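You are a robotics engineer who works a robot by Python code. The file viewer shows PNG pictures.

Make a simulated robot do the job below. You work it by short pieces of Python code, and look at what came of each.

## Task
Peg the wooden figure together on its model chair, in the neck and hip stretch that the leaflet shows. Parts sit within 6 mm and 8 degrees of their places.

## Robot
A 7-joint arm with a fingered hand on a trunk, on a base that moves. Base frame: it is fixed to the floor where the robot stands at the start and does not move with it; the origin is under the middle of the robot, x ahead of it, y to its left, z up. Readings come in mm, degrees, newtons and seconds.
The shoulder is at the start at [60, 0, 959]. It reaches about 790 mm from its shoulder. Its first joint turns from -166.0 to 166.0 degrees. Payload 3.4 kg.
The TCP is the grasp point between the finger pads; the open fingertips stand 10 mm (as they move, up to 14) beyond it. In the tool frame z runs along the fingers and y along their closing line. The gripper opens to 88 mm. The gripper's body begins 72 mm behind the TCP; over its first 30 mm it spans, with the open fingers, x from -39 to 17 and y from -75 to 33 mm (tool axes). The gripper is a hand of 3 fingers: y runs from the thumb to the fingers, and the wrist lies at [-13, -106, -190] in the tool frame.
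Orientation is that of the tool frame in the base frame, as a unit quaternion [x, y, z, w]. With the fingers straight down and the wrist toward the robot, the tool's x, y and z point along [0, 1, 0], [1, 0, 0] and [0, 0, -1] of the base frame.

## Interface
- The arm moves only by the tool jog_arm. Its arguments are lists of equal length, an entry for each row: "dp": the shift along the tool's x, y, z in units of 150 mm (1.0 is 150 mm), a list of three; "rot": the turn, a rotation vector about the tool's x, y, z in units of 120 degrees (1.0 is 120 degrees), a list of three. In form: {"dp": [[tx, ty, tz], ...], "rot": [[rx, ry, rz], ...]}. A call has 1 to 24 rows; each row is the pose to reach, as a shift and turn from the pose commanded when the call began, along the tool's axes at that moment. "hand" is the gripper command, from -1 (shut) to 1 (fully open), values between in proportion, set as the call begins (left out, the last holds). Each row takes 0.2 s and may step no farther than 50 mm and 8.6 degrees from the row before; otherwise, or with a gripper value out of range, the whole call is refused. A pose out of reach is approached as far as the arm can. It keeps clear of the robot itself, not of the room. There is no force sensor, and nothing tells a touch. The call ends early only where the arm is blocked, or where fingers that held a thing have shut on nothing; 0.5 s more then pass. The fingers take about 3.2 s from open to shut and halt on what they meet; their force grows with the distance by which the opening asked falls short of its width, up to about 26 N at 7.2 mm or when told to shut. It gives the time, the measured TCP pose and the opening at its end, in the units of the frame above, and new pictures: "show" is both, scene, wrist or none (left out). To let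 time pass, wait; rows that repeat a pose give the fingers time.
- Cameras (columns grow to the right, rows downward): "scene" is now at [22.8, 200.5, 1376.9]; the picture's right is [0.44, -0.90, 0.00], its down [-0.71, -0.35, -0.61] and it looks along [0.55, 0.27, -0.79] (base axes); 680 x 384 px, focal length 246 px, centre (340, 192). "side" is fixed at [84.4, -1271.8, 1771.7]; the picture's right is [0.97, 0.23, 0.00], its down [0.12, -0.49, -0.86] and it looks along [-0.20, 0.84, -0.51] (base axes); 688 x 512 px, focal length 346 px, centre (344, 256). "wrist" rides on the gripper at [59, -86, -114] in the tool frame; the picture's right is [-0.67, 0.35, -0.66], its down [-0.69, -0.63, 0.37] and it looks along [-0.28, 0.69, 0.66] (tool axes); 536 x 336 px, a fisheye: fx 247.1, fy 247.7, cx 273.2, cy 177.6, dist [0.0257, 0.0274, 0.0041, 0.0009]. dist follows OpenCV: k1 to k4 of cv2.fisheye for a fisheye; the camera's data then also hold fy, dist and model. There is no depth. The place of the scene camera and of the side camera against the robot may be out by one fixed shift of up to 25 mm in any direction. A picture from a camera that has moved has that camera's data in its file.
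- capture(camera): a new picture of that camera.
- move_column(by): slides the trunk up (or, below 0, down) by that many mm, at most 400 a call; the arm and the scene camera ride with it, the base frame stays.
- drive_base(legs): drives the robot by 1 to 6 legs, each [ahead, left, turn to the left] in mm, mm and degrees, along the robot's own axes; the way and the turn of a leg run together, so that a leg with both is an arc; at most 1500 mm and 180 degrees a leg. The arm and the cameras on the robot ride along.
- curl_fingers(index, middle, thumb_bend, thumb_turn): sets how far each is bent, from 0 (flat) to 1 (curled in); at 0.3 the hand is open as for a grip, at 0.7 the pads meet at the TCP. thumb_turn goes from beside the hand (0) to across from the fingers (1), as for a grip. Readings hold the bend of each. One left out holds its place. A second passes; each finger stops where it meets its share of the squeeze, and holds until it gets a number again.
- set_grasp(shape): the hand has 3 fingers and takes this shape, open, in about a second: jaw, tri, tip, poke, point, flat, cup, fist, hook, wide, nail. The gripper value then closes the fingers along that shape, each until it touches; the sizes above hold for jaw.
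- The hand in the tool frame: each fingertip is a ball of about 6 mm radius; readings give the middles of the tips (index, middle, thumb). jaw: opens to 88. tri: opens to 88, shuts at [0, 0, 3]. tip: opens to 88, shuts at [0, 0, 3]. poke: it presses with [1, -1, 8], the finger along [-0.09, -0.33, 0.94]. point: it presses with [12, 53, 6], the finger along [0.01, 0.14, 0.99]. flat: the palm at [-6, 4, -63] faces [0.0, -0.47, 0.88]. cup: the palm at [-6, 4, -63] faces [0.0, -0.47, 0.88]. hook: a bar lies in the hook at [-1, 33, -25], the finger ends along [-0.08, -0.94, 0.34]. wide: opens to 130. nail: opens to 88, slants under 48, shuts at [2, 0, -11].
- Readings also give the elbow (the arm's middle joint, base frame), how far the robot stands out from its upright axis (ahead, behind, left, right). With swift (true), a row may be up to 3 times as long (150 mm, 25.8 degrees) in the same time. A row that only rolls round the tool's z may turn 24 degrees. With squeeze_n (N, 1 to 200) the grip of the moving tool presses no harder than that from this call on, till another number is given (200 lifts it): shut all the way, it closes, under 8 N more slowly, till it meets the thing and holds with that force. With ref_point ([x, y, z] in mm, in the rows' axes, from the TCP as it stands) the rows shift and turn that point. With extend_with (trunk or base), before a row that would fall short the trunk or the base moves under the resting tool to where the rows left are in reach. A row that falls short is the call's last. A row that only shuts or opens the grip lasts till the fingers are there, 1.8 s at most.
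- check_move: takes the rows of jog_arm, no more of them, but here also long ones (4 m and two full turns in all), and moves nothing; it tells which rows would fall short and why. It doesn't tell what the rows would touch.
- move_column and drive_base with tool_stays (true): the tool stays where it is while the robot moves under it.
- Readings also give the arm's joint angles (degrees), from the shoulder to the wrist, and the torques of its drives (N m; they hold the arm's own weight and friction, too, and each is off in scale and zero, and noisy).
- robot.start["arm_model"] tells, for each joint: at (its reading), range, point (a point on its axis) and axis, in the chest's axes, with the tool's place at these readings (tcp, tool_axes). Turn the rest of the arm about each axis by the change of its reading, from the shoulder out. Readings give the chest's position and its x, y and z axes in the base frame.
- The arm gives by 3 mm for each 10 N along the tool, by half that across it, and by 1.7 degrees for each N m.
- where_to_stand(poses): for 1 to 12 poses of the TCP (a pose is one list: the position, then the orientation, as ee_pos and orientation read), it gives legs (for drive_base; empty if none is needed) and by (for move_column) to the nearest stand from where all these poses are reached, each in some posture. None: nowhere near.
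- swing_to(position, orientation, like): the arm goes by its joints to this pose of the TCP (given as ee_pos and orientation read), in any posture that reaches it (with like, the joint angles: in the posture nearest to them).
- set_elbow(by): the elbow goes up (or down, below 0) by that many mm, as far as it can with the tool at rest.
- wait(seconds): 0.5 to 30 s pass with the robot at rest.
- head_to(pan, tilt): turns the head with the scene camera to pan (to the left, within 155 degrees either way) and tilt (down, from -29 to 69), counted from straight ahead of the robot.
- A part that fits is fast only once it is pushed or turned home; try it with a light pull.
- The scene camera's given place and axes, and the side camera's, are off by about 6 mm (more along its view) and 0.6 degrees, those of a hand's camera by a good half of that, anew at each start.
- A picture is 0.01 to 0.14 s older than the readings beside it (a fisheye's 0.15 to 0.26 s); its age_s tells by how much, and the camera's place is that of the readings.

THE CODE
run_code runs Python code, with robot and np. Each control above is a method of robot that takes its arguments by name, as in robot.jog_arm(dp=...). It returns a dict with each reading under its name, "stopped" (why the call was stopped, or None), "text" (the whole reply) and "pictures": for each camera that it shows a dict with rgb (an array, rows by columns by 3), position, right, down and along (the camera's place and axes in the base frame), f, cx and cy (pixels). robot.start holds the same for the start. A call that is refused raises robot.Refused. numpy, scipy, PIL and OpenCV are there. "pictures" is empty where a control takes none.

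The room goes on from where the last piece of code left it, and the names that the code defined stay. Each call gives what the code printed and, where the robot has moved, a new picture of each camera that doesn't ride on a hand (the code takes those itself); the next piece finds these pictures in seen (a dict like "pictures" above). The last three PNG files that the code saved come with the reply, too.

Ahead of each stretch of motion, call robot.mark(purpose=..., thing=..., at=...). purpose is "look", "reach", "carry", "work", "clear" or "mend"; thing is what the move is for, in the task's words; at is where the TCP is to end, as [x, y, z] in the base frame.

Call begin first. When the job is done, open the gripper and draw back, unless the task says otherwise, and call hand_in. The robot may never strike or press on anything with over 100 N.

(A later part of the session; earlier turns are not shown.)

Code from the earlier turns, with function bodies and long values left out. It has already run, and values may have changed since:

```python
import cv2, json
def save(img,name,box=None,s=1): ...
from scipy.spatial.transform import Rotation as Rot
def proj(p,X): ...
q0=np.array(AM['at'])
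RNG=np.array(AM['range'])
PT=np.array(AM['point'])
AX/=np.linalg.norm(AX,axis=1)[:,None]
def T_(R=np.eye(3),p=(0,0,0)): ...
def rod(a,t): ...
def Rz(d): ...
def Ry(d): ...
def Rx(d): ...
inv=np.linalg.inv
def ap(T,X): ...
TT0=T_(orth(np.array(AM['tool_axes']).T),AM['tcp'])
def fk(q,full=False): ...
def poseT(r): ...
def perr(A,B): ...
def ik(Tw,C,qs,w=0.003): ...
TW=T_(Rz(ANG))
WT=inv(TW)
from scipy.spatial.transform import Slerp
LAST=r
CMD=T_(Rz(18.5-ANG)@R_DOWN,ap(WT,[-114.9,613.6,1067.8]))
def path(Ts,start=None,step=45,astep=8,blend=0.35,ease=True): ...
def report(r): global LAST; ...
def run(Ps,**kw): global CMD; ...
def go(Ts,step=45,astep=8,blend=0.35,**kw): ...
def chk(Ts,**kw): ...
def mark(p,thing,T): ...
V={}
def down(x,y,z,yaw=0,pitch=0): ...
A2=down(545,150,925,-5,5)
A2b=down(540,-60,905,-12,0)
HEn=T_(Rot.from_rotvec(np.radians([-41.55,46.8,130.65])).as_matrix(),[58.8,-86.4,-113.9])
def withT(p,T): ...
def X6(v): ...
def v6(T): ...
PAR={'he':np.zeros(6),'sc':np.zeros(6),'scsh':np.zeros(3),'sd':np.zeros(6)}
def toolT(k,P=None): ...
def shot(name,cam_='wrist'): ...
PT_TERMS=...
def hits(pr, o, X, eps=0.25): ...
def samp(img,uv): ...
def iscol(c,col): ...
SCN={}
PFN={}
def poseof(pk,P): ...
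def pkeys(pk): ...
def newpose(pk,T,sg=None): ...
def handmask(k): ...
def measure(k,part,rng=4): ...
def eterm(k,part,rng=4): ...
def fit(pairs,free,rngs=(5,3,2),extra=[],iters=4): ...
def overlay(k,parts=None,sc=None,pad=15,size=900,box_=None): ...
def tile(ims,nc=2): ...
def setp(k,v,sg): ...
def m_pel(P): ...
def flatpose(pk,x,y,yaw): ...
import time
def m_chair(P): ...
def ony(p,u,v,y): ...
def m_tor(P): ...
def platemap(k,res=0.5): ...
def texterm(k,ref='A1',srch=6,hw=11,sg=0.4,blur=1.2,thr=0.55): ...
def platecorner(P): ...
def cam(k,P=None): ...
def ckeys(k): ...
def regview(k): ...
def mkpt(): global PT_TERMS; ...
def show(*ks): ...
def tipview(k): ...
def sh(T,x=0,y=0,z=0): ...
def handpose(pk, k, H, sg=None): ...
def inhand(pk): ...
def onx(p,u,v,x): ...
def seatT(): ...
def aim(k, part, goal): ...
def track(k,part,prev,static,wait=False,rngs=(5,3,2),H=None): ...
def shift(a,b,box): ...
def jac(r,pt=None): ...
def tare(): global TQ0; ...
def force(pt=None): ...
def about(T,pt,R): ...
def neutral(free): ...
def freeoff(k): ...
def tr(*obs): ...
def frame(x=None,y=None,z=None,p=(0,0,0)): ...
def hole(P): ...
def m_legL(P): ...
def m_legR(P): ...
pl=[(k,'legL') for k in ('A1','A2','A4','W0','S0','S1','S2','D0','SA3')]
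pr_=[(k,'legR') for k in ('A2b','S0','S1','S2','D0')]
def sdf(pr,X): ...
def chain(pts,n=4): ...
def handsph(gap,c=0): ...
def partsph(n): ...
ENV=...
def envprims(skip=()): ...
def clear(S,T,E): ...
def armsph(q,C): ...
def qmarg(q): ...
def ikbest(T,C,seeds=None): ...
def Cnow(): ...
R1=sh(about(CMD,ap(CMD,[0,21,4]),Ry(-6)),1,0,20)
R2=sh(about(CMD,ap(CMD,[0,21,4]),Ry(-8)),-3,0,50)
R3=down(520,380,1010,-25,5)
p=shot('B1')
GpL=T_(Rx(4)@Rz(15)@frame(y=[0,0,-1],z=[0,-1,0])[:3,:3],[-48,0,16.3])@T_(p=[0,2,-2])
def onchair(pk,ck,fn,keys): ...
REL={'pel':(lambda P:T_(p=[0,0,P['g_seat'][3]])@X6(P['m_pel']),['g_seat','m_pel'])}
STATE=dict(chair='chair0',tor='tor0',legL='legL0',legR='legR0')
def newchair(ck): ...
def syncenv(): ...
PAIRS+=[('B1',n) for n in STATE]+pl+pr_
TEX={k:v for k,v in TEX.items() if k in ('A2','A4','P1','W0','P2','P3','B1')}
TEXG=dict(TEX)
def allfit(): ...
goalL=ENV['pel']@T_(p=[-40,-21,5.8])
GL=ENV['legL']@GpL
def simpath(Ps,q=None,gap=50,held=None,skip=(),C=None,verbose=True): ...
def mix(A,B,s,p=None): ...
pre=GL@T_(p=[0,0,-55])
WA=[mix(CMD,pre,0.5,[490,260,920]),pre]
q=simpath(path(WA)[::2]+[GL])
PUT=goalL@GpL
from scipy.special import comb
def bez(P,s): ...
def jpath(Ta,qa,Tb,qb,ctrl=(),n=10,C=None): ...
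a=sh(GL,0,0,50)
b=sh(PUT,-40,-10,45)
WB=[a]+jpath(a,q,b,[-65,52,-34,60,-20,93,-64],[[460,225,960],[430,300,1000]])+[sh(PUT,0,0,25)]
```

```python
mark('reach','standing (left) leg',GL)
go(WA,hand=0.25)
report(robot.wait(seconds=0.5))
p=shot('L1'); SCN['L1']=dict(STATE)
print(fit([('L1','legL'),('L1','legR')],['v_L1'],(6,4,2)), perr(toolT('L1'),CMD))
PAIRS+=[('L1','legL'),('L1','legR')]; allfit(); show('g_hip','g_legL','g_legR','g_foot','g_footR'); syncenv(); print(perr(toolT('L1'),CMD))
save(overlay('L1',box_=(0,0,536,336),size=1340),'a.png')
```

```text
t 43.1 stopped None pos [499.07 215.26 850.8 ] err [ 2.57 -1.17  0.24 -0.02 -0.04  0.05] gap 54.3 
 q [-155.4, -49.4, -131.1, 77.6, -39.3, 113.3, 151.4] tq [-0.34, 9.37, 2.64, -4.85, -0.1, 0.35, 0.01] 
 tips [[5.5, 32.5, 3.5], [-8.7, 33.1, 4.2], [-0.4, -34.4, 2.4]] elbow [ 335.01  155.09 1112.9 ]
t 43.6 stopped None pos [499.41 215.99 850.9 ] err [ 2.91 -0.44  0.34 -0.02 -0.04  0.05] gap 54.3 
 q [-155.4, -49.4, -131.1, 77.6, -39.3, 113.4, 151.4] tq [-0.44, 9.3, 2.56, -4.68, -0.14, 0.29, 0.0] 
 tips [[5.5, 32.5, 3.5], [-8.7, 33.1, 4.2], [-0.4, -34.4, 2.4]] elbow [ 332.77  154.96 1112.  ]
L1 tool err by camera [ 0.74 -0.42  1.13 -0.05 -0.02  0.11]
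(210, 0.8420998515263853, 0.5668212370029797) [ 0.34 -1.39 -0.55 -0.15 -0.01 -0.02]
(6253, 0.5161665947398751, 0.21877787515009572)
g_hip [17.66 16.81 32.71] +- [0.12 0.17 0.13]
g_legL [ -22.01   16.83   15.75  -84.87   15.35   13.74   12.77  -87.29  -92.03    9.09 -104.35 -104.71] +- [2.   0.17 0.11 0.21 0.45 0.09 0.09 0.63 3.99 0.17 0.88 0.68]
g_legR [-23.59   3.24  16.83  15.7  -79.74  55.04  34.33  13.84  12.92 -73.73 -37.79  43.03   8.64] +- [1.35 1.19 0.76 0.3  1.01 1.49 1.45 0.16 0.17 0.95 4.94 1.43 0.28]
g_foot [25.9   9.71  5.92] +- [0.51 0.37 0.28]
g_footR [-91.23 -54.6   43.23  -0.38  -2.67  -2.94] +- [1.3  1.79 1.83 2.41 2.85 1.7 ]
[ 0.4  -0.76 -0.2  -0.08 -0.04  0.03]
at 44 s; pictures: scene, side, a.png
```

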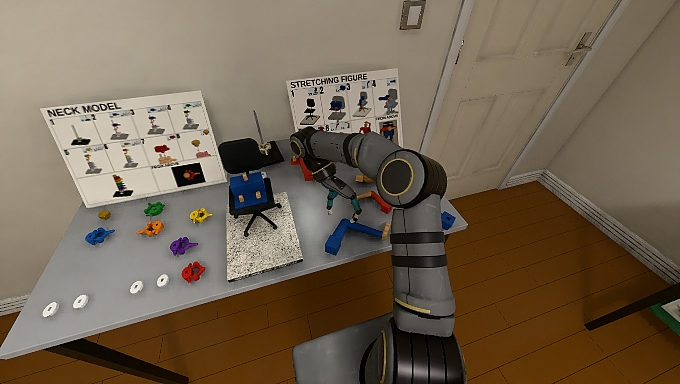

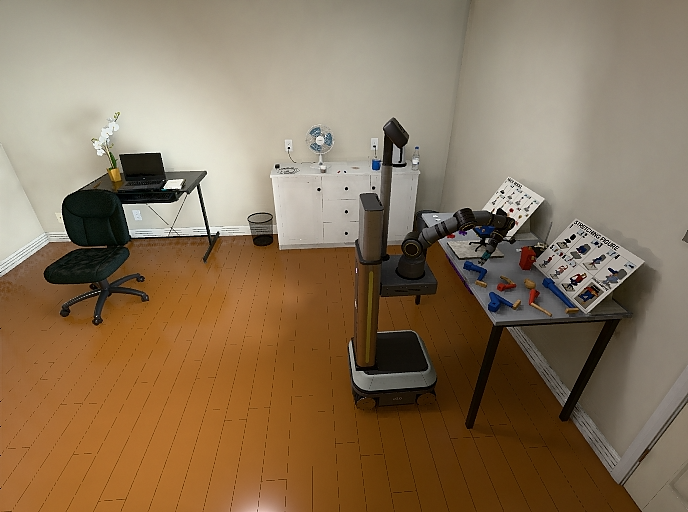

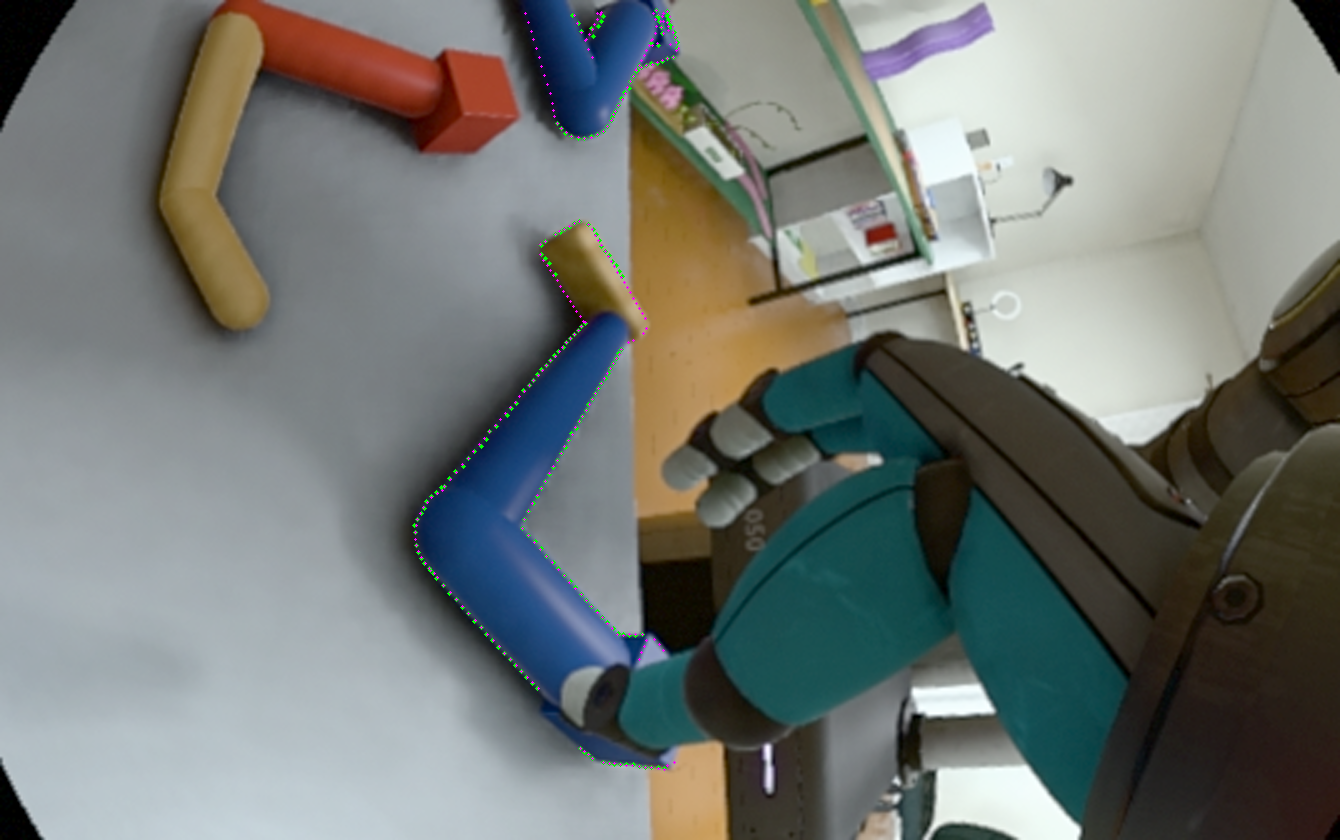

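```python
def ikstep(T,C,q,wt=np.ones(7)):
    Tg=inv(C)@T; q=q.copy()
    for it in range(40):
        F=fk(q); e=perr(Tg,F)*[1,1,1,4,4,4]
        if np.linalg.norm(e)<.05: break
        J=np.array([perr(fk(q+np.eye(7)[i]*.01),F)*[1,1,1,4,4,4]/.01 for i in range(7)]).T
        w=wt.copy(); e=e*min(1,12/np.linalg.norm(e))
        for _ in range(3):
            d=w*(J.T@np.linalg.solve((J*w)@J.T+1e-2*np.eye(6),e)); bad=(q+d<RNG[:,0])|(q+d>RNG[:,1])
            if not bad.any(): break
            w=w*~bad
        q=np.clip(q+d,RNG[:,0],RNG[:,1])
    return q,np.linalg.norm(perr(Tg,fk(q)))
def simpath(Ps,q=None,gap=50,held=None,skip=(),C=None,every=1):
    q=np.array(LAST['joint angles'] if q is None else q,float); C=Cnow() if C is None else C; E=envprims(skip); S=handsph(gap); PS=partsph(held[0]) if held else None
    for i,T in enumerate(Ps):
        q,e=ikstep(T,C,q)
        if every and (i%every==0 or i==len(Ps)-1): print(i,T[:3,3].round(),q.round(),round(e,1),'hand',clear(S,T,E)[:2],'arm',clear(armsph(q,C),np.eye(4),E)[:2],('part',clear(PS,T@held[1],E)[:2]) if held else '')
    return q
print(simpath(path(WA,V['B1']['cmd']),V['B1']['q'],every=0),LAST['joint angles'])
print(simpath(path([A2b],A2),V['A2']['q'],every=0),V['A2b']['q'])
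GL=ENV['legL']@GpL
simpath(path([GL]+WB),None,30,('legL',inv(GpL)),['legL'],every=3)
chk([GL]+WB,blend=.01)
def preview(Tt,parts,base='P2',size=1000):
    V['_']=dict(V[base]); V['_']['T0']=Tt@HEn; PAR['v__']=np.zeros(6); SCN['_']={}
    for n,T in parts.items(): newpose('_'+n,T); SCN['_'][n]='_'+n
    ms=[m for n in parts for m in measure('_',n,2)]
    im=np.full((336,536,3),230,np.uint8); im[handmask(base)>0]=V[base]['rgb'][handmask(base)>0]; sc=size/536; im=cv2.resize(im,None,fx=sc,fy=sc)
    for m in ms:
        for u in m['all']*sc: cv2.circle(im,(int(u[0]),int(u[1])),1,(200,0,0),-1)
    for n in parts: PAR.pop('_'+n)
    V.pop('_'); PAR.pop('v__'); SCN.pop('_'); return im
save(preview(sh(PUT,0,0,20),dict(legL=sh(goalL,0,0,20),pel=ENV['pel'],chair=ENV['chair'],tor=ENV['tor'])),'a.png')
```

```text
[-156.88  -47.16 -134.41   79.    -36.84  111.68  150.42] [-155.4, -49.4, -131.1, 77.6, -39.3, 113.4, 151.4]
[ -84.75  -34.29 -110.94   98.36  -28.15   34.55   -8.85] [-87.2, -34.2, -113.1, 97.3, -27.1, 34.1, -9.4]
0 [489. 221. 825.] [-155.  -50. -131.   82.  -39.  109.  154.] 0.0 hand (32.8, 'room') arm (93.3, 'chair') ('part', (26.3, 'room'))
3 [478. 226. 863.] [-153.  -45. -127.   85.  -39.  113.  144.] 0.0 hand (71.6, 'room') arm (98.3, 'chair') ('part', (54.5, 'room'))
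6 [471. 231. 895.] [-153.  -41. -125.   85.  -42.  115.  119.] 0.0 hand (90.7, 'pel') arm (102.4, 'chair') ('part', (60.6, 'room'))
9 [464. 241. 922.] [-157.  -37. -128.   85.  -43.  115.   94.] 0.0 hand (63.7, 'pel') arm (130.1, 'pel') ('part', (61.7, 'room'))
12 [459. 256. 944.] [-162.  -34. -129.   84.  -45.  115.   70.] 0.0 hand (72.3, 'pel') arm (137.0, 'pel') ('part', (59.6, 'room'))
15 [455. 275. 961.] [-164.  -34. -124.   85.  -49.  115.   50.] 3.9 hand (106.6, 'pel') arm (146.0, 'pel') ('part', (56.2, 'room'))
18 [454. 299. 972.] [-164.  -35. -117.   87.  -54.  115.   32.] 11.2 hand (90.3, 'chair') arm (158.8, 'pel') ('part', (44.9, 'chair'))
21 [457. 327. 978.] [-164.  -38. -108.   89.  -59.  115.   14.] 21.9 hand (78.1, 'pel') arm (177.2, 'pel') ('part', (35.9, 'chair'))
24 [465. 359. 978.] [-164.  -42. -100.   93.  -65.  115.   -4.] 36.5 hand (69.6, 'pel') arm (195.3, 'pel') ('part', (37.4, 'chair'))
27 [478. 394. 973.] [-164.  -47.  -93.   97.  -73.  115.  -24.] 54.4 hand (66.8, 'chair') arm (210.2, 'pel') ('part', (44.3, 'chair'))
30 [526. 422. 949.] [-164.  -58.  -90.   97.  -88.  115.  -37.] 75.7 hand (19.9, 'chair') arm (181.7, 'pel') ('part', (2.7, 'pel'))
31 rows: would fall short: row 12, 13, 14, 15, 16, 17, 18, 19, 20, 21, 22, 23, 24 (row 12: joint 1, 6 at its end (1 is at the shoulder); short by 10.0 mm and 8.0 degrees; another posture of the arm reaches the last pose; with extend_with the robot looks for a place from which the rows are in reach)
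fingertips at the last pose, as now bent (base frame): [[372.0, 559.0, 916.0], [383.0, 567.0, 916.0], [377.0, 559.0, 983.0]]
at 44 s; pictures: scene, side, a.png
```

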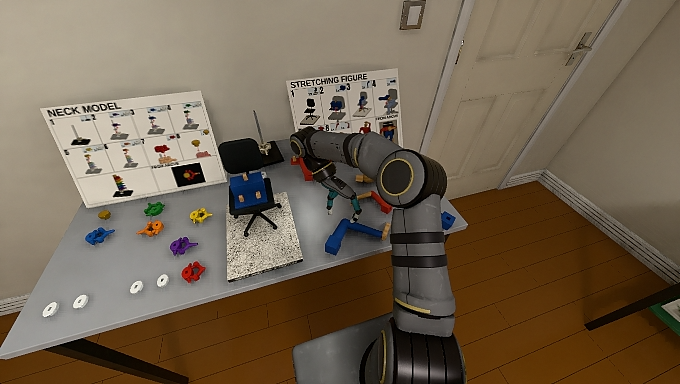

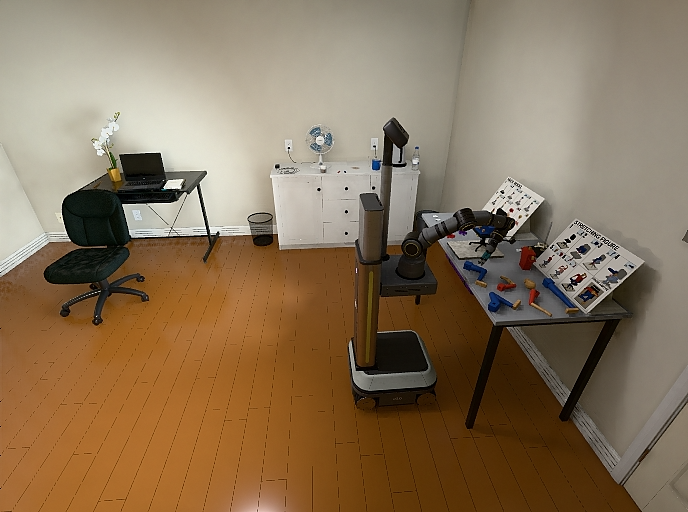

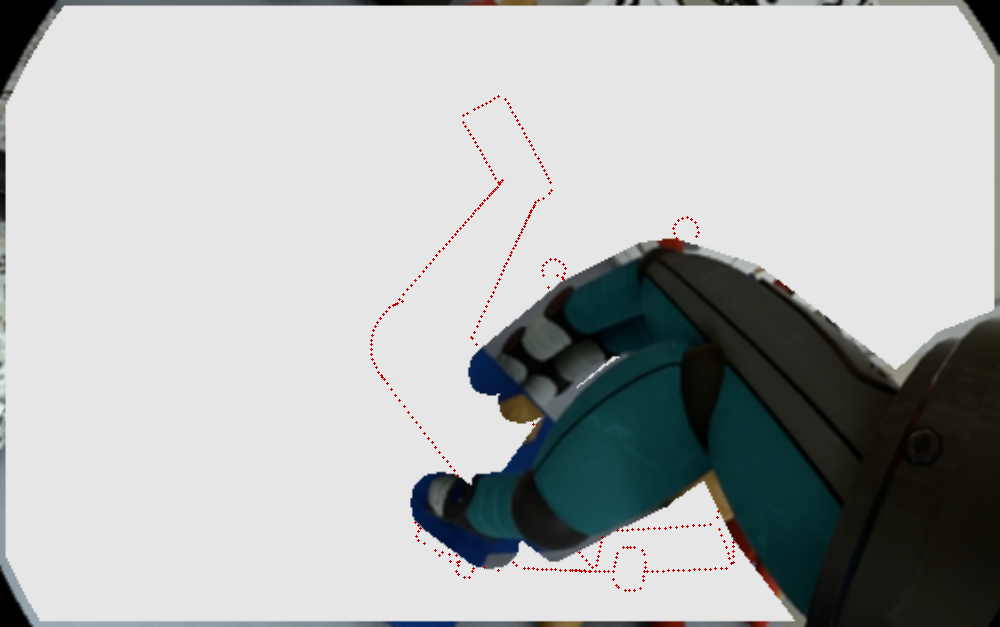

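```python
def fkJ(q):
    T=np.eye(4); P=[];A=[]
    for i in range(7):
        P.append(ap(T,PT[i])); A.append(T[:3,:3]@AX[i]); R=rod(AX[i],np.radians(q[i]-q0[i])); T=T@T_(R,PT[i]-R@PT[i])
    T=T@TT0; A=np.array(A); return T,np.r_[np.radians(np.cross(A,T[:3,3]-np.array(P))).T,4*A.T]
def ikstep(T,C,q,wt=np.ones(7)):
    Tg=inv(C)@T; q=q.copy()
    for it in range(25):
        F,J=fkJ(q); e=perr(Tg,F)*[1,1,1,4,4,4]
        if np.linalg.norm(e)<.05: break
        w=wt.copy(); e=e*min(1,15/np.linalg.norm(e))
        for _ in range(3):
            d=w*(J.T@np.linalg.solve((J*w)@J.T+1e-2*np.eye(6),e)); bad=(q+d<RNG[:,0])|(q+d>RNG[:,1])
            if not bad.any(): break
            w=w*~bad
        q=np.clip(q+d,RNG[:,0],RNG[:,1])
    return q,np.linalg.norm(perr(Tg,fk(q)))
def simq(Ps,q=None,C=None):
    q=np.array(LAST['joint angles'] if q is None else q,float); C=Cnow() if C is None else C; em=0; m=99
    for T in Ps:
        q,e=ikstep(T,C,q); em=max(em,e); m=min(m,qmarg(q))
    return q.round(),round(em,1),round(m,1)
qa=[-35,45,-39,85,6,98,119]
for c1 in ([420,225,980],[340,225,980],[260,225,980]):
  for c2 in ([330,300,1000],[250,300,1000],[250,380,1000],[170,380,1000]):
    Wb=[a]+jpath(a,qa,b,[-65,52,-34,60,-20,93,-64],[c1,c2])+[sh(PUT,0,0,25)]
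    print(c1,c2,simq(path([GL]+Wb)),min(w[0,3] for w in Wb).round())
```

```text
[420, 225, 980] [330, 300, 1000] (array([-163.,  -58.,  -89.,   97.,  -88.,  115.,  -37.]), np.float64(78.1), 0.0) 399.0
[420, 225, 980] [250, 300, 1000] (array([-163.,  -58.,  -89.,   97.,  -88.,  115.,  -37.]), np.float64(77.6), 0.0) 365.0
[420, 225, 980] [250, 380, 1000] (array([-164.,  -58.,  -90.,   97.,  -88.,  115.,  -37.]), np.float64(76.1), 0.0) 365.0
[420, 225, 980] [170, 380, 1000] (array([-162.,  -59.,  -88.,   99.,  -88.,  115.,  -37.]), np.float64(82.2), 0.0) 330.0
[340, 225, 980] [330, 300, 1000] (array([-162.,  -58.,  -88.,   98.,  -88.,  115.,  -37.]), np.float64(80.0), 0.0) 372.0
[340, 225, 980] [250, 300, 1000] (array([-162.,  -58.,  -88.,   98.,  -88.,  115.,  -37.]), np.float64(80.2), 0.0) 342.0
[340, 225, 980] [250, 380, 1000] (array([-162.,  -58.,  -88.,   99.,  -88.,  115.,  -37.]), np.float64(81.7), 0.1) 342.0
[340, 225, 980] [170, 380, 1000] (array([-163.,  -58.,  -89.,   97.,  -88.,  115.,  -37.]), np.float64(77.0), 0.0) 307.0
[260, 225, 980] [330, 300, 1000] (array([-163.,  -58.,  -89.,   97.,  -88.,  115.,  -37.]), np.float64(76.7), 0.0) 342.0
[260, 225, 980] [250, 300, 1000] (array([-163.,  -58.,  -89.,   98.,  -88.,  115.,  -37.]), np.float64(78.7), 0.0) 312.0
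[260, 225, 980] [250, 380, 1000] (array([-162.,  -58.,  -89.,   98.,  -88.,  115.,  -37.]), np.float64(79.5), 0.1) 312.0
[260, 225, 980] [170, 380, 1000] (array([-163.,  -58.,  -89.,   98.,  -88.,  115.,  -37.]), np.float64(79.1), 0.0) 282.0
at 44 s; pictures: none, as the robot has not moved
```

```python
def simswing(qa,qb,gap=30,held=None,skip=(),n=10):
    C=Cnow(); E=envprims(skip); S=handsph(gap); PS=partsph(held[0]) if held else None
    for s in np.linspace(0,1,n+1):
        q=qa+(qb-qa)*s; T=C@fk(q)
        print(round(s,1),T[:3,3].round(),'hand',clear(S,T,E)[:2],('part',clear(PS,T@held[1],E)[:2]) if held else '')
JP=jpath(a,qa,b,[-65,52,-34,60,-20,93,-64],[[420,225,970],[380,300,1000]])
b2=sh(PUT,-70,-10,60)
qb,e=ik(b2,Cnow(),np.array([-75,35,-40,80,-15,88,-60.])); print(qb,e)
for m in (0,3):
    q1,em,mg=simq(path([GL,a]+JP[:m])); print(m,q1,em,mg)
    simswing(q1,qb,30,('legL',inv(GpL)),['legL'])
print(simq(path([b,sh(PUT,0,0,25),PUT],b2),qb))
```

```text
[-79.08  36.51 -40.52  77.04 -21.53  95.43 -63.14] 3.4001257098646194e-05
0 [-154.  -47. -130.   84.  -37.  111.  154.] 0.0 4.2
0.0 [480. 225. 846.] hand (53.5, 'room') ('part', (46.8, 'room'))
0.1 [492. 237. 911.] hand (114.5, 'room') ('part', (74.9, 'room'))
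0.2 [489. 249. 974.] hand (132.8, 'chair') ('part', (121.9, 'room'))
0.3 [ 476.  264. 1030.] hand (188.0, 'pel') ('part', (159.5, 'tor'))
0.4 [ 456.  283. 1071.] hand (208.7, 'pel') ('part', (155.5, 'pel'))
0.5 [ 436.  305. 1097.] hand (219.4, 'pel') ('part', (120.2, 'pel'))
0.6 [ 422.  329. 1106.] hand (219.3, 'pel') ('part', (102.1, 'pel'))
0.7 [ 418.  355. 1099.] hand (206.0, 'pel') ('part', (101.2, 'pel'))
0.8 [ 423.  379. 1077.] hand (177.0, 'pel') ('part', (92.4, 'pel'))
0.9 [ 438.  399. 1039.] hand (136.4, 'pel') ('part', (92.0, 'chair'))
1.0 [456. 412. 984.] hand (98.2, 'chair') ('part', (61.6, 'chair'))
3 [-150.  -33. -118.   93.  -43.  115.   91.] 0.0 0.2
0.0 [433. 246. 934.] hand (80.0, 'pel') ('part', (67.1, 'room'))
0.1 [433. 253. 980.] hand (133.4, 'pel') ('part', (104.3, 'room'))
0.2 [ 427.  261. 1021.] hand (191.4, 'pel') ('part', (141.7, 'chair'))
0.3 [ 418.  273. 1055.] hand (213.0, 'pel') ('part', (120.8, 'chair'))
0.4 [ 410.  289. 1080.] hand (219.2, 'pel') ('part', (109.3, 'chair'))
0.5 [ 404.  309. 1095.] hand (220.5, 'pel') ('part', (107.3, 'pel'))
0.6 [ 404.  332. 1098.] hand (213.8, 'pel') ('part', (111.8, 'pel'))
0.7 [ 409.  356. 1089.] hand (195.7, 'pel') ('part', (109.6, 'pel'))
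0.8 [ 421.  379. 1067.] hand (167.4, 'pel') ('part', (100.8, 'chair'))
0.9 [ 438.  399. 1032.] hand (131.8, 'pel') ('part', (98.9, 'chair'))
1.0 [456. 412. 984.] hand (98.2, 'chair') ('part', (61.6, 'chair'))
(array([-66.,  53., -38.,  60., -16.,  92., -67.]), np.float64(0.0), 20.7)
at 44 s; pictures: none, as the robot has not moved
```

```python
GpL=T_(Rx(4)@Rz(15)@frame(y=[0,0,-1],z=[0,-1,0])[:3,:3],[-48,0,16.3])@T_(p=[0,3,-1.5])
GL=sh(ENV['legL']@GpL,-1,0.7,-0.5)
go([GL],step=25,hand=0.15)
run([CMD],hand=-1)
p=shot('L2'); save(p['rgb'],'b.png',None,2)
mark('carry','standing (left) leg',PUT)
go([sh(CMD,-25,0,75)],step=30)
SCN['L2']=dict(STATE)
Tp=track('L3','legL','L2',['legR'],H=inv(GpL),rngs=(10,7,4,2))
save(overlay('L3',box_=(0,0,536,336),size=1340),'a.png')
```

```text
t 44.9 stopped None pos [483.43 224.13 798.9 ] err [ 3.33 -0.95  1.23  0.07 -0.02 -0.15] gap 49.6 
 q [-153.4, -53.6, -129.2, 84.6, -41.5, 106.9, 157.3] tq [0.07, 8.9, 2.92, -3.89, 0.03, 0.24, 0.06] 
 tips [[5.1, 30.6, 3.3], [-9.1, 30.7, 2.8], [-0.6, -31.9, 2.1]] elbow [ 340.1   145.38 1095.3 ]
t 46.8 stopped None pos [483.29 225.02 798.7 ] err [ 3.19 -0.07  1.03  0.21  0.03 -0.28] gap 21.0 
 q [-153.4, -53.6, -129.2, 84.7, -41.5, 106.8, 157.4] tq [-0.27, 9.26, 2.7, -4.06, -0.03, 0.32, 0.01] 
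 tips [[3.8, 16.2, 2.0], [-10.6, 17.8, 3.8], [0.1, -19.1, 2.7]] elbow [ 342.76  144.85 1094.5 ]
L2 tool err by camera [ 1.56 -1.34 -0.32  0.02 -0.22 -0.32]
t 48.0 stopped None pos [456.49 223.6  876.1 ] err [ 1.39 -1.49  3.43  0.05 -0.29 -0.15] gap 21.0 
 q [-147.0, -41.5, -122.8, 90.3, -35.1, 112.3, 155.9] tq [-0.27, 8.07, 2.72, -5.19, -0.01, 0.45, -0.05] 
 tips [[0.7, 16.7, 3.4], [-9.8, 15.4, 1.9], [0.1, -19.1, 2.7]] elbow [ 302.94  140.76 1141.1 ]
L3 tool err by camera [ 0.28 -2.12  2.25  0.11 -0.09 -0.18]
part fit (152, 0.934993377129146, 0.45532623971591024) slip [ 2.96  1.55  3.29  2.01 -4.89  1.36] sd [0.09 0.26 0.12 0.12 0.08 0.19] 
view fit (33, 0.6819333499966278, 0.3824071064166965) tool err [ 1.22 -0.43 -0.27  0.41 -0.26 -0.21] sd [0.83 0.8  1.01 0.12 0.16 0.16]
at 48 s; pictures: scene, side, b.png, a.png
```

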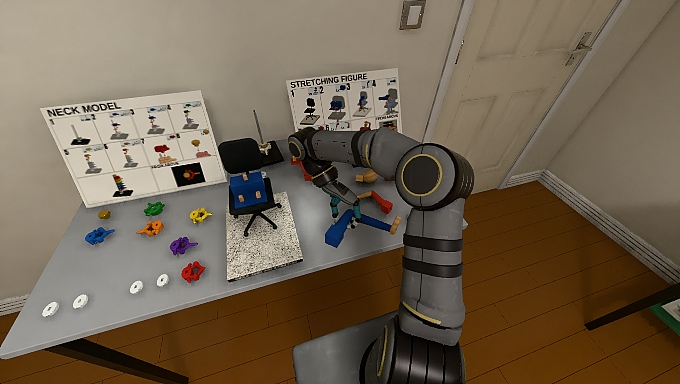

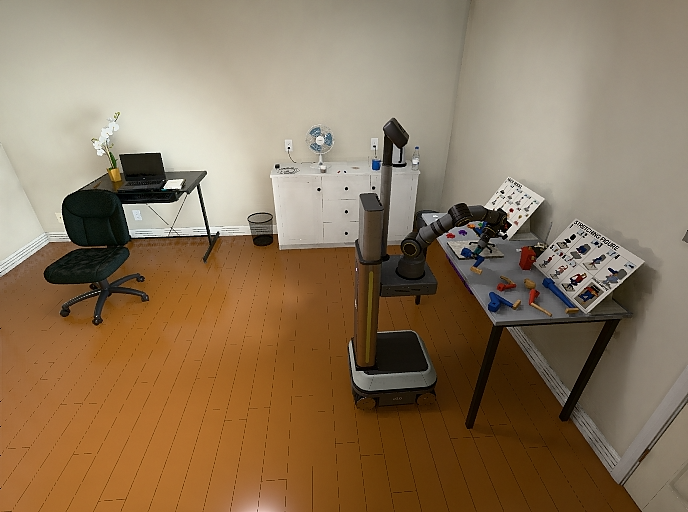

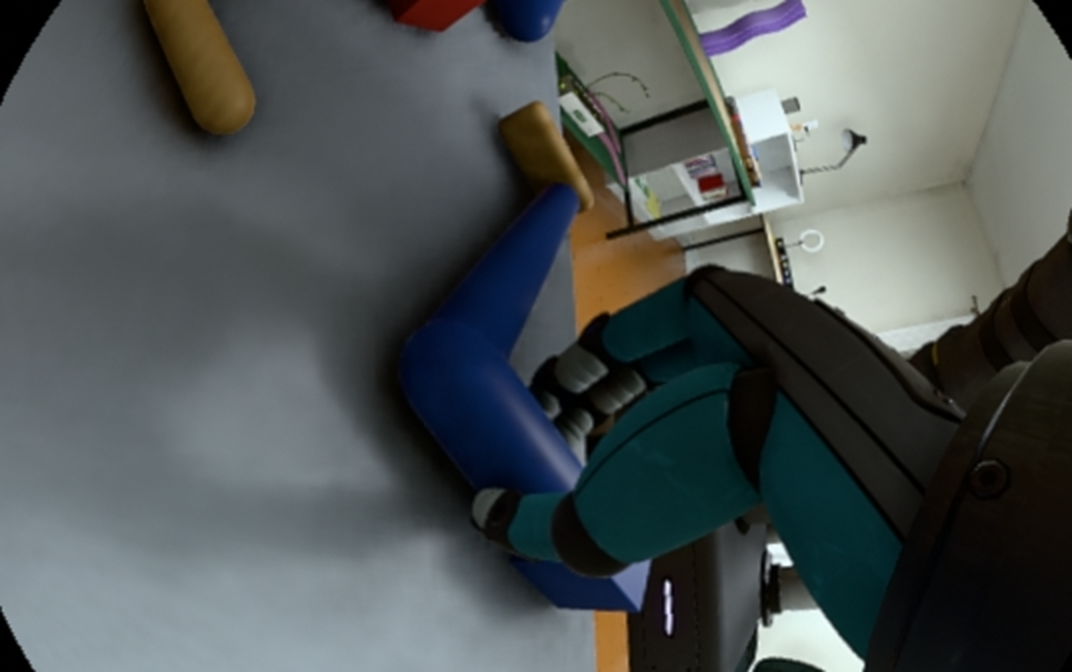

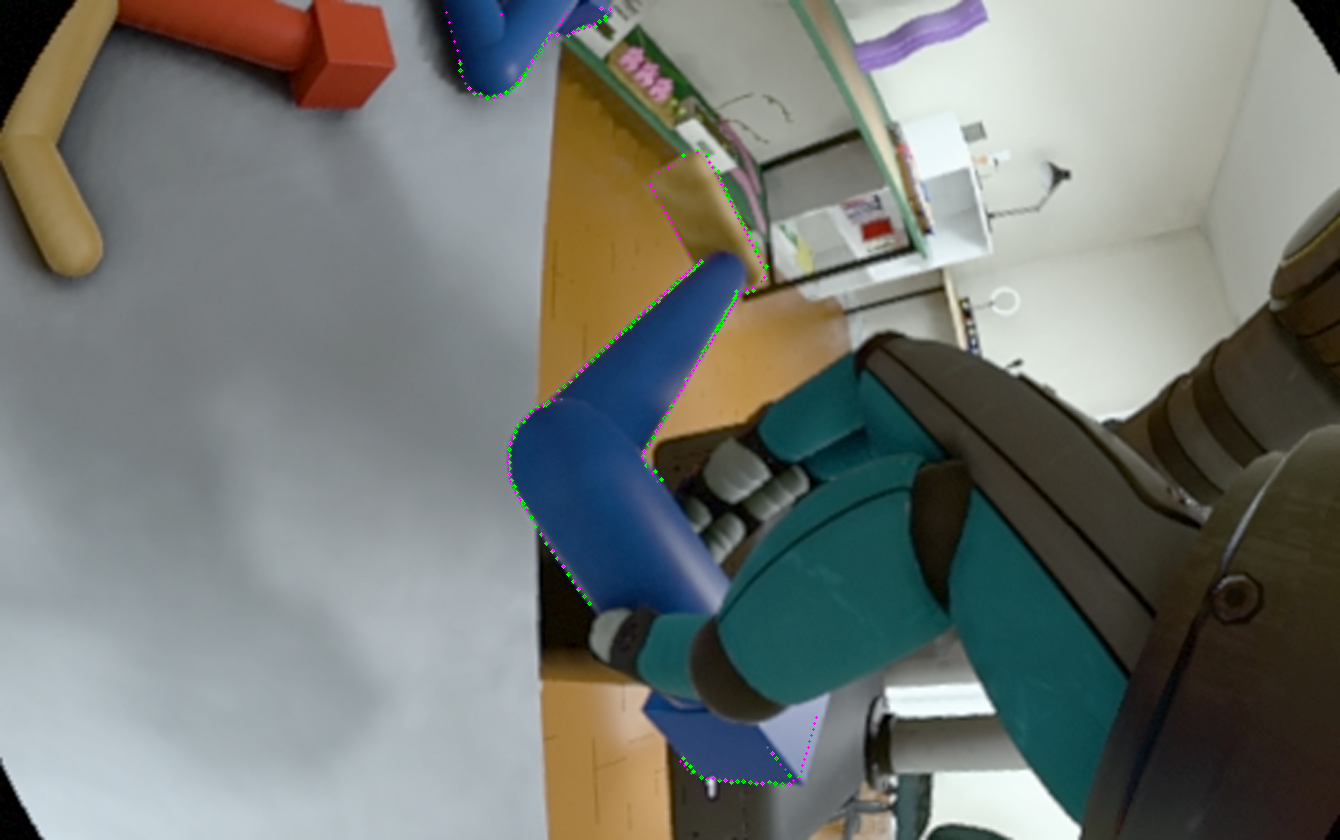

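```python
def handmask(k):
    p=V[k]
    if 'mask' in p: return p['mask']
    m=np.zeros(p['rgb'].shape[:2],np.uint8)
    if p['cam']=='wrist':
        cv2.fillPoly(m,[(np.array([(860,338),(900,330),(1010,365),(1200,508),(1260,452),(1340,422),(1340,840),(1082,840),(990,715),(945,628),(860,655),(780,700),(740,715),(695,680),(700,630),(760,545),(870,465),(790,440),(770,395)])/2.5).astype(np.int32)],1)
        m|=cv2.morphologyEx(iscol(p['rgb'].astype(float),'teal').astype(np.uint8),cv2.MORPH_OPEN,np.ones((5,5)))
        tips=p.get('tips',np.array(robot.start['fingertips'])); c=withT(p,HEn@X6(PAR['he']))
        u=proj(c,tips[2]+np.array([0,-1,0]))[0]; cv2.line(m,tuple(int(x) for x in u),(280,268),1,24)
        m=cv2.dilate(m,np.ones((3,3)))
        yy,xx=np.mgrid[:336,:536]; m[np.hypot(xx-273,yy-177)>296]=1
    m[:3]=1;m[-3:]=1;m[:,:3]=1;m[:,-3:]=1
    p['mask']=m; return m
def swing(T,like):
    global CMD
    B=TW@T; r=robot.swing_to(position=B[:3,3].tolist(),orientation=Rot.from_matrix(B[:3,:3]).as_quat().tolist(),like=[float(x) for x in like])
    CMD=T.copy(); report(r)
    if r['stopped']: print(r['text']); CMD=WT@poseT(r)
H=inhand('legL_L3'); PUT=goalL@inv(H); b2=sh(PUT,-65,-10,55)
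qb,e=ik(b2,Cnow(),np.array([-72,35,-40,80,-15,88,-60.])); print(qb,e)
simswing(np.array(LAST['joint angles']),qb,25,('legL',H),['legL'],5)
simpath(path([sh(PUT,-15,0,28),sh(PUT,0,0,20),PUT],b2),qb,25,('legL',H),['legL'])
swing(b2,qb)
Tp=track('L4','legL','L3',['chair','pel','tor'],wait=True,rngs=(10,7,4,2))
print('rel',v6(inv(goalL)@Tp))
save(overlay('L4',box_=(0,0,536,336),size=1340),'a.png')
```

```text
[-74.87  40.1  -38.41  72.37 -19.85  99.6  -67.19] 9.237898570679886e-05
0.0 [457. 223. 876.] hand (84.2, 'room') ('part', (77.1, 'room'))
0.2 [463. 249. 994.] hand (153.9, 'chair') ('part', (147.1, 'room'))
0.4 [ 433.  287. 1077.] hand (221.9, 'pel') ('part', (175.1, 'pel'))
0.6 [ 409.  334. 1102.] hand (221.3, 'pel') ('part', (106.8, 'pel'))
0.8 [ 419.  381. 1070.] hand (171.7, 'pel') ('part', (87.8, 'pel'))
1.0 [459. 412. 979.] hand (94.5, 'chair') ('part', (56.5, 'chair'))
0 [475. 415. 970.] [-72.  44. -38.  68. -19.  99. -69.] 0.0 hand (76.4, 'chair') arm (193.7, 'pel') ('part', (42.5, 'pel'))
1 [502. 420. 956.] [-67.  50. -37.  60. -17. 100. -71.] 0.0 hand (46.2, 'chair') arm (172.1, 'pel') ('part', (17.4, 'pel'))
2 [524. 422. 939.] [-63.  56. -36.  53. -16. 100. -72.] 0.0 hand (18.8, 'chair') arm (150.9, 'pel') ('part', (2.8, 'pel'))
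3 [524. 422. 924.] [-63.  56. -36.  54. -16.  98. -71.] 0.0 hand (12.0, 'chair') arm (142.4, 'pel') ('part', (-0.2, 'pel'))
Traceback (most recent call last):
  File "code41", line 24, in <module>
    swing(b2,qb)
    ~~~~~^^^^^^^
  File "code41", line 17, in swing
    B=TW@T; r=robot.swing_to(position=B[:3,3].tolist(),orientation=Rot.from_matrix(B[:3,:3]).as_quat().tolist(),like=[float(x) for x in like])
              ~~~~~~~~~~~~~~^^^^^^^^^^^^^^^^^^^^^^^^^^^^^^^^^^^^^^^^^^^^^^^^^^^^^^^^^^^^^^^^^^^^^^^^^^^^^^^^^^^^^^^^^^^^^^^^^^^^^^^^^^^^^^^^^^
Refused: it found no way there; nothing moved
at 48 s; pictures: scene, side
```

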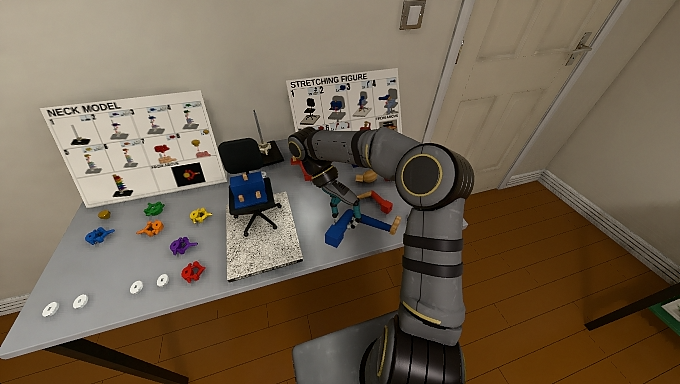

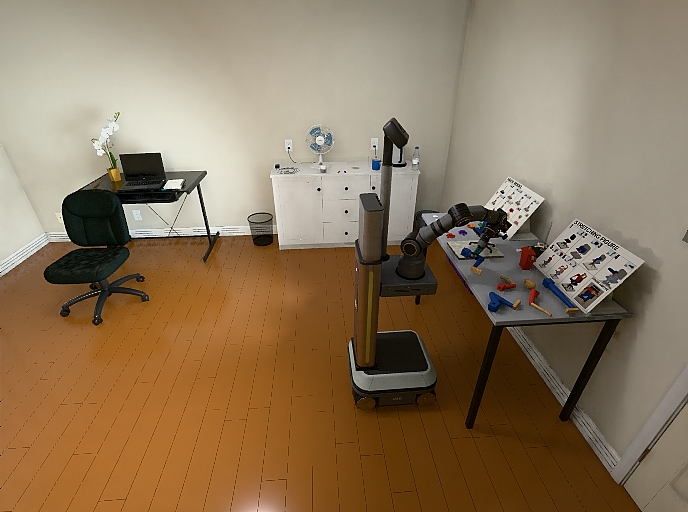

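```python
q1=np.array(LAST['joint angles']); done=False
for s_ in (0.85,0.75,0.65):
    qm=q1+(qb-q1)*s_; Tm=Cnow()@fk(qm)
    print(s_,Tm[:3,3],simq(path([b2,sh(PUT,0,0,20),PUT],Tm),qm))
    try: swing(Tm,qm); done=True; break
    except robot.Refused as e: print(e)
if done:
    simpath(path([b2,sh(PUT,-15,0,28)]),None,25,('legL',H),['legL']); chk([b2,sh(PUT,-15,0,28),PUT])
    p=shot('L4'); save(p['rgb'],'a.png',None,2)
```

```text
0.85 [ 427.78  390.88 1053.27] (array([-63.,  57., -36.,  54., -15.,  98., -71.]), np.float64(0.0), 13.8)
it found no way there; nothing moved
0.75 [ 413.11  370.11 1083.44] (array([-63.,  57., -37.,  54., -15.,  98., -71.]), np.float64(0.0), 12.7)
it found no way there; nothing moved
0.65 [ 407.73  346.59 1099.16] (array([-63.,  57., -37.,  54., -14.,  98., -71.]), np.float64(0.0), 11.6)
it found no way there; nothing moved
at 48 s; pictures: scene, side
```

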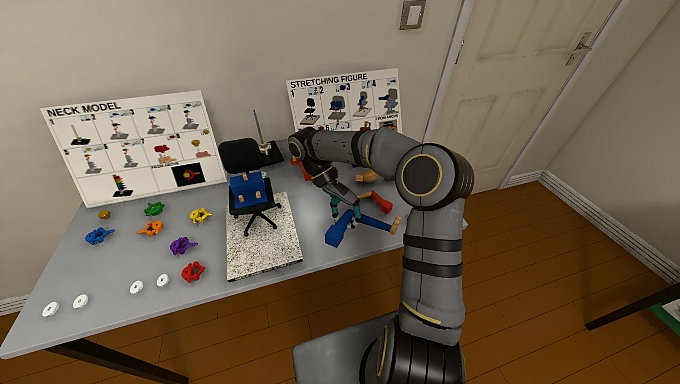

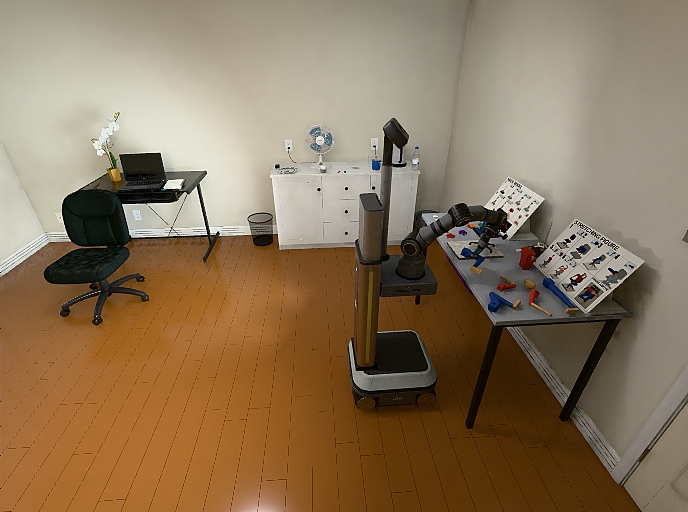

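```python
C=Cnow(); rng_=np.random.default_rng(0); res=[]
def via(qm,n=14): return [C@fk(bez([q1,qm,qb],s)) for s in np.linspace(0,1,n+1)[1:-1]]+[b2]
t=time.time()
print(simq(path(via((q1+qb)/2))))
for d2 in (0,20,40,60,80):
  for d4 in (0,25,50):
    for d3 in (0,30,60):
        qm=(q1+qb)/2+[0,-d2*0,d3,d4,0,-15,0]
        qm[0]=-60; qm[2]+=51; qm[1]=-d2
        Wv=via(qm); P=np.array([w[:3,3] for w in [CMD]+Wv]); r_=simq(path(Wv+[PUT]))
        print(d2,d4,d3,r_,np.linalg.norm(np.diff(P,axis=0),axis=1).sum().round(),P[7].round())
print(time.time()-t)
```

```text
(array([-164.,  -44.,  -92.,   99.,  -68.,  115.,  -35.]), np.float64(64.9), 0.0)
0 0 0 (array([-164.,  -61.,  -92.,   97.,  -87.,  115.,  -38.]), np.float64(81.7), 0.4) 430.0 [ 443.  322. 1095.]
0 0 30 (array([-163.,  -51.,  -96.,   99.,  -78.,  107.,  -39.]), np.float64(84.7), 1.5) 482.0 [ 405.  400. 1096.]
0 0 60 (array([-66.,  59., -44.,  54.,  -9.,  98., -74.]), np.float64(0.0), 4.0) 619.0 [ 348.  465. 1096.]
0 25 0 (array([-163.,  -61.,  -91.,   98.,  -87.,  115.,  -37.]), np.float64(84.7), 0.2) 341.0 [ 414.  305. 1035.]
0 25 30 (array([-162.,  -49.,  -94.,   99.,  -77.,  113.,  -39.]), np.float64(103.9), 1.6) 392.0 [ 381.  376. 1036.]
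0 25 60 (array([-66.,  59., -44.,  54.,  -9.,  97., -74.]), np.float64(9.4), 1.7) 527.0 [ 331.  435. 1036.]
0 50 0 (array([-161.,  -61.,  -90.,   99.,  -87.,  115.,  -37.]), np.float64(88.5), 0.0) 319.0 [374. 282. 984.]
0 50 30 (array([-163.,  -61.,  -91.,   98.,  -87.,  115.,  -37.]), np.float64(83.5), 0.2) 364.0 [349. 343. 985.]
0 50 60 (array([-163.,  -51.,  -98.,   98.,  -78.,  105.,  -39.]), np.float64(78.3), 0.5) 475.0 [309. 396. 985.]
20 0 0 (array([-162.,  -61.,  -91.,   98.,  -87.,  115.,  -37.]), np.float64(85.2), 0.3) 465.0 [ 441.  297. 1115.]
20 0 30 (array([-162.,  -61.,  -90.,   99.,  -87.,  115.,  -37.]), np.float64(88.0), 0.0) 512.0 [ 403.  373. 1128.]
20 0 60 (array([-68.,  60., -48.,  54.,  -6.,  97., -75.]), np.float64(0.0), 4.0) 635.0 [ 346.  437. 1139.]
20 25 0 (array([-163.,  -61.,  -91.,   97.,  -87.,  115.,  -38.]), np.float64(82.6), 0.1) 361.0 [ 413.  290. 1053.]
20 25 30 (array([-164.,  -61.,  -92.,   97.,  -87.,  115.,  -38.]), np.float64(80.9), 0.1) 405.0 [ 380.  360. 1065.]
20 25 60 (array([-163.,  -61.,  -91.,   98.,  -87.,  115.,  -37.]), np.float64(84.2), 0.1) 529.0 [ 330.  418. 1075.]
20 50 0 (array([-162.,  -61.,  -90.,   99.,  -87.,  115.,  -37.]), np.float64(86.5), 0.0) 325.0 [374. 276. 998.]
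20 50 30 (array([-163.,  -61.,  -91.,   98.,  -87.,  115.,  -37.]), np.float64(84.8), 0.1) 360.0 [ 349.  336. 1009.]
20 50 60 (array([-163.,  -51.,  -97.,   98.,  -78.,  105.,  -38.]), np.float64(79.1), 0.8) 466.0 [ 309.  388. 1018.]
40 0 0 (array([-163.,  -61.,  -91.,   98.,  -86.,  114.,  -38.]), np.float64(84.3), 0.6) 509.0 [ 439.  268. 1130.]
40 0 30 (array([-161.,  -61.,  -90.,  100.,  -87.,  114.,  -37.]), np.float64(89.6), 0.6) 557.0 [ 401.  341. 1156.]
40 0 60 (array([-69.,  61., -52.,  54.,  -3.,  97., -77.]), np.float64(0.0), 4.1) 670.0 [ 344.  402. 1177.]
40 25 0 (array([-162.,  -61.,  -90.,   99.,  -87.,  115.,  -37.]), np.float64(86.5), 0.2) 395.0 [ 412.  273. 1067.]
40 25 30 (array([-162.,  -61.,  -90.,   98.,  -87.,  115.,  -37.]), np.float64(85.7), 0.1) 439.0 [ 379.  339. 1091.]
40 25 60 (array([-162.,  -60.,  -91.,   98.,  -86.,  114.,  -38.]), np.float64(85.1), 1.2) 554.0 [ 329.  395. 1111.]
40 50 0 (array([-162.,  -61.,  -90.,   98.,  -87.,  115.,  -37.]), np.float64(85.5), 0.1) 348.0 [ 374.  268. 1011.]
40 50 30 (array([-164.,  -61.,  -91.,   97.,  -87.,  115.,  -38.]), np.float64(82.0), 0.1) 377.0 [ 348.  326. 1031.]
40 50 60 (array([-162.,  -60.,  -91.,   99.,  -86.,  114.,  -38.]), np.float64(85.9), 1.2) 476.0 [ 308.  375. 1049.]
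60 0 0 (array([-162.,  -61.,  -91.,   98.,  -87.,  115.,  -37.]), np.float64(85.7), 0.4) 560.0 [ 437.  237. 1140.]
60 0 30 (array([-162.,  -49.,  -96.,   99.,  -77.,  109.,  -39.]), np.float64(93.6), 2.1) 612.0 [ 398.  305. 1178.]
60 0 60 (array([-69.,  62., -53.,  54.,  -2.,  97., -77.]), np.float64(0.0), 4.1) 721.0 [ 341.  361. 1209.]
60 25 0 (array([-163.,  -61.,  -91.,   98.,  -87.,  115.,  -37.]), np.float64(83.7), 0.0) 439.0 [ 410.  253. 1079.]
60 25 30 (array([-162.,  -61.,  -90.,   99.,  -87.,  115.,  -37.]), np.float64(87.2), 0.2) 487.0 [ 377.  314. 1113.]
60 25 60 (array([-164.,  -51.,  -98.,   98.,  -78.,  105.,  -39.]), np.float64(77.9), 0.3) 595.0 [ 327.  366. 1142.]
60 50 0 (array([-162.,  -61.,  -90.,   99.,  -87.,  115.,  -37.]), np.float64(87.1), 0.0) 384.0 [ 373.  258. 1021.]
60 50 30 (array([-162.,  -61.,  -90.,   99.,  -87.,  115.,  -37.]), np.float64(87.6), 0.0) 413.0 [ 347.  311. 1052.]
60 50 60 (array([-162.,  -51.,  -96.,   99.,  -78.,  106.,  -39.]), np.float64(83.7), 1.2) 505.0 [ 307.  357. 1077.]
80 0 0 (array([-161.,  -60.,  -90.,  100.,  -86.,  113.,  -38.]), np.float64(89.2), 1.7) 616.0 [ 435.  205. 1144.]
80 0 30 (array([-161.,  -61.,  -89.,  100.,  -87.,  115.,  -37.]), np.float64(90.0), 0.3) 674.0 [ 396.  265. 1193.]
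80 0 60 (array([-69.,  62., -52.,  54.,  -3.,  97., -77.]), np.float64(0.0), 4.1) 782.0 [ 338.  315. 1232.]
80 25 0 (array([-163.,  -61.,  -91.,   98.,  -87.,  115.,  -37.]), np.float64(84.1), 0.1) 491.0 [ 409.  231. 1086.]
80 25 30 (array([-162.,  -61.,  -90.,   99.,  -86.,  114.,  -37.]), np.float64(86.8), 0.8) 544.0 [ 375.  285. 1130.]
80 25 60 (array([-163.,  -51.,  -97.,   99.,  -79.,  105.,  -38.]), np.float64(80.6), 1.4) 649.0 [ 325.  332. 1167.]
80 50 0 (array([-162.,  -61.,  -90.,   98.,  -87.,  115.,  -37.]), np.float64(85.6), 0.1) 431.0 [ 372.  246. 1030.]
80 50 30 (array([-164.,  -61.,  -91.,   97.,  -87.,  115.,  -38.]), np.float64(81.9), 0.0) 460.0 [ 346.  293. 1069.]
80 50 60 (array([-161.,  -48.,  -95.,  100.,  -76.,  107.,  -39.]), np.float64(93.7), 2.0) 549.0 [ 305.  334. 1101.]
3.8557090759277344
at 48 s; pictures: none, as the robot has not moved
```

```python
for d3 in (45,60,75):
    qm=(q1+qb)/2+[0,0,d3,5,0,-20,0]; qm[0]=-60; qm[2]+=51; qm[1]=5
    Wv=via(qm); print(d3,simq(path(Wv+[PUT]))); chk(Wv+[sh(PUT,0,0,20)])
qm[2]-=15; Wv=via(qm)
simpath(path(Wv),None,25,('legL',H),['legL'],every=3)
```

```text
45 (array([-162.,  -60.,  -91.,   98.,  -86.,  114.,  -38.]), np.float64(84.9), 0.9)
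35 rows: would fall short: row 19 (row 19: joint 6 at its end (1 is at the shoulder); short by 20.0 mm and 286.0 degrees; another posture of the arm reaches the last pose; with extend_with the robot looks for a place from which the rows are in reach)
fingertips at the last pose, as now bent (base frame): [[373.0, 559.0, 928.0], [381.0, 566.0, 928.0], [376.0, 560.0, 963.0]]
60 (array([-66.,  59., -43.,  54., -10.,  98., -73.]), np.float64(0.0), 4.1)
36 rows: would fall short: row 19 (row 19: joint 6 at its end (1 is at the shoulder); short by 13.0 mm and 296.0 degrees; another posture of the arm reaches the last pose; with extend_with the robot looks for a place from which the rows are in reach)
fingertips at the last pose, as now bent (base frame): [[373.0, 559.0, 928.0], [381.0, 566.0, 928.0], [376.0, 560.0, 963.0]]
75 (array([-66.,  58., -43.,  54., -10.,  98., -73.]), np.float64(0.0), 4.1)
36 rows: would fall short: row 19 (row 19: joint 6 at its end (1 is at the shoulder); short by 14.0 mm and 297.0 degrees; another posture of the arm reaches the last pose; with extend_with the robot looks for a place from which the rows are in reach)
fingertips at the last pose, as now bent (base frame): [[373.0, 559.0, 928.0], [381.0, 566.0, 928.0], [376.0, 560.0, 963.0]]
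0 [458. 233. 887.] [-146.  -39. -120.   91.  -35.  111.  153.] 0.0 hand (95.4, 'room') arm (134.9, 'pel') ('part', (84.4, 'room'))
3 [468. 274. 959.] [-136.  -30. -105.   90.  -30.  106.  135.] 0.0 hand (130.9, 'chair') arm (217.8, 'pel') ('part', (120.1, 'room'))
6 [ 456.  317. 1028.] [-121.  -22.  -86.   89.  -28.  103.  118.] 0.0 hand (164.5, 'chair') arm (267.2, 'room') ('part', (147.3, 'chair'))
9 [ 428.  361. 1078.] [-115.  -23.  -65.   88.  -33.  103.  107.] 0.0 hand (196.2, 'pel') arm (267.2, 'room') ('part', (144.2, 'pel'))
12 [ 396.  403. 1100.] [-121.  -21.  -59.   87.  -38.  104.   94.] 0.0 hand (225.4, 'pel') arm (267.2, 'room') ('part', (133.5, 'pel'))
15 [ 369.  440. 1097.] [-130.  -15.  -63.   86.  -39.  103.   76.] 0.0 hand (239.8, 'pel') arm (267.2, 'room') ('part', (143.4, 'pel'))
18 [ 353.  466. 1078.] [-140.    1.  -81.   84.  -27.   96.   49.] 0.0 hand (237.3, 'pel') arm (267.2, 'room') ('part', (144.5, 'pel'))
21 [ 351.  481. 1050.] [-121.   17.  -72.   83.  -14.   92.   20.] 0.0 hand (219.5, 'pel') arm (267.2, 'room') ('part', (130.9, 'chair'))
24 [ 362.  484. 1020.] [-109.   25.  -63.   81.   -9.   91.   -4.] 0.0 hand (190.2, 'pel') arm (267.2, 'room') ('part', (97.9, 'room'))
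27 [387. 473. 991.] [-97.  32. -55.  78.  -7.  92. -27.] 0.0 hand (154.2, 'chair') arm (267.2, 'room') ('part', (71.2, 'room'))
30 [424. 446. 973.] [-87.  38. -49.  75.  -9.  95. -51.] 0.0 hand (117.0, 'chair') arm (267.2, 'room') ('part', (48.9, 'chair'))
33 [459. 412. 979.] [-79.  43. -47.  72. -15.  99. -71.] 0.0 hand (94.5, 'chair') arm (207.6, 'pel') ('part', (56.5, 'chair'))
at 48 s; pictures: scene, side
```

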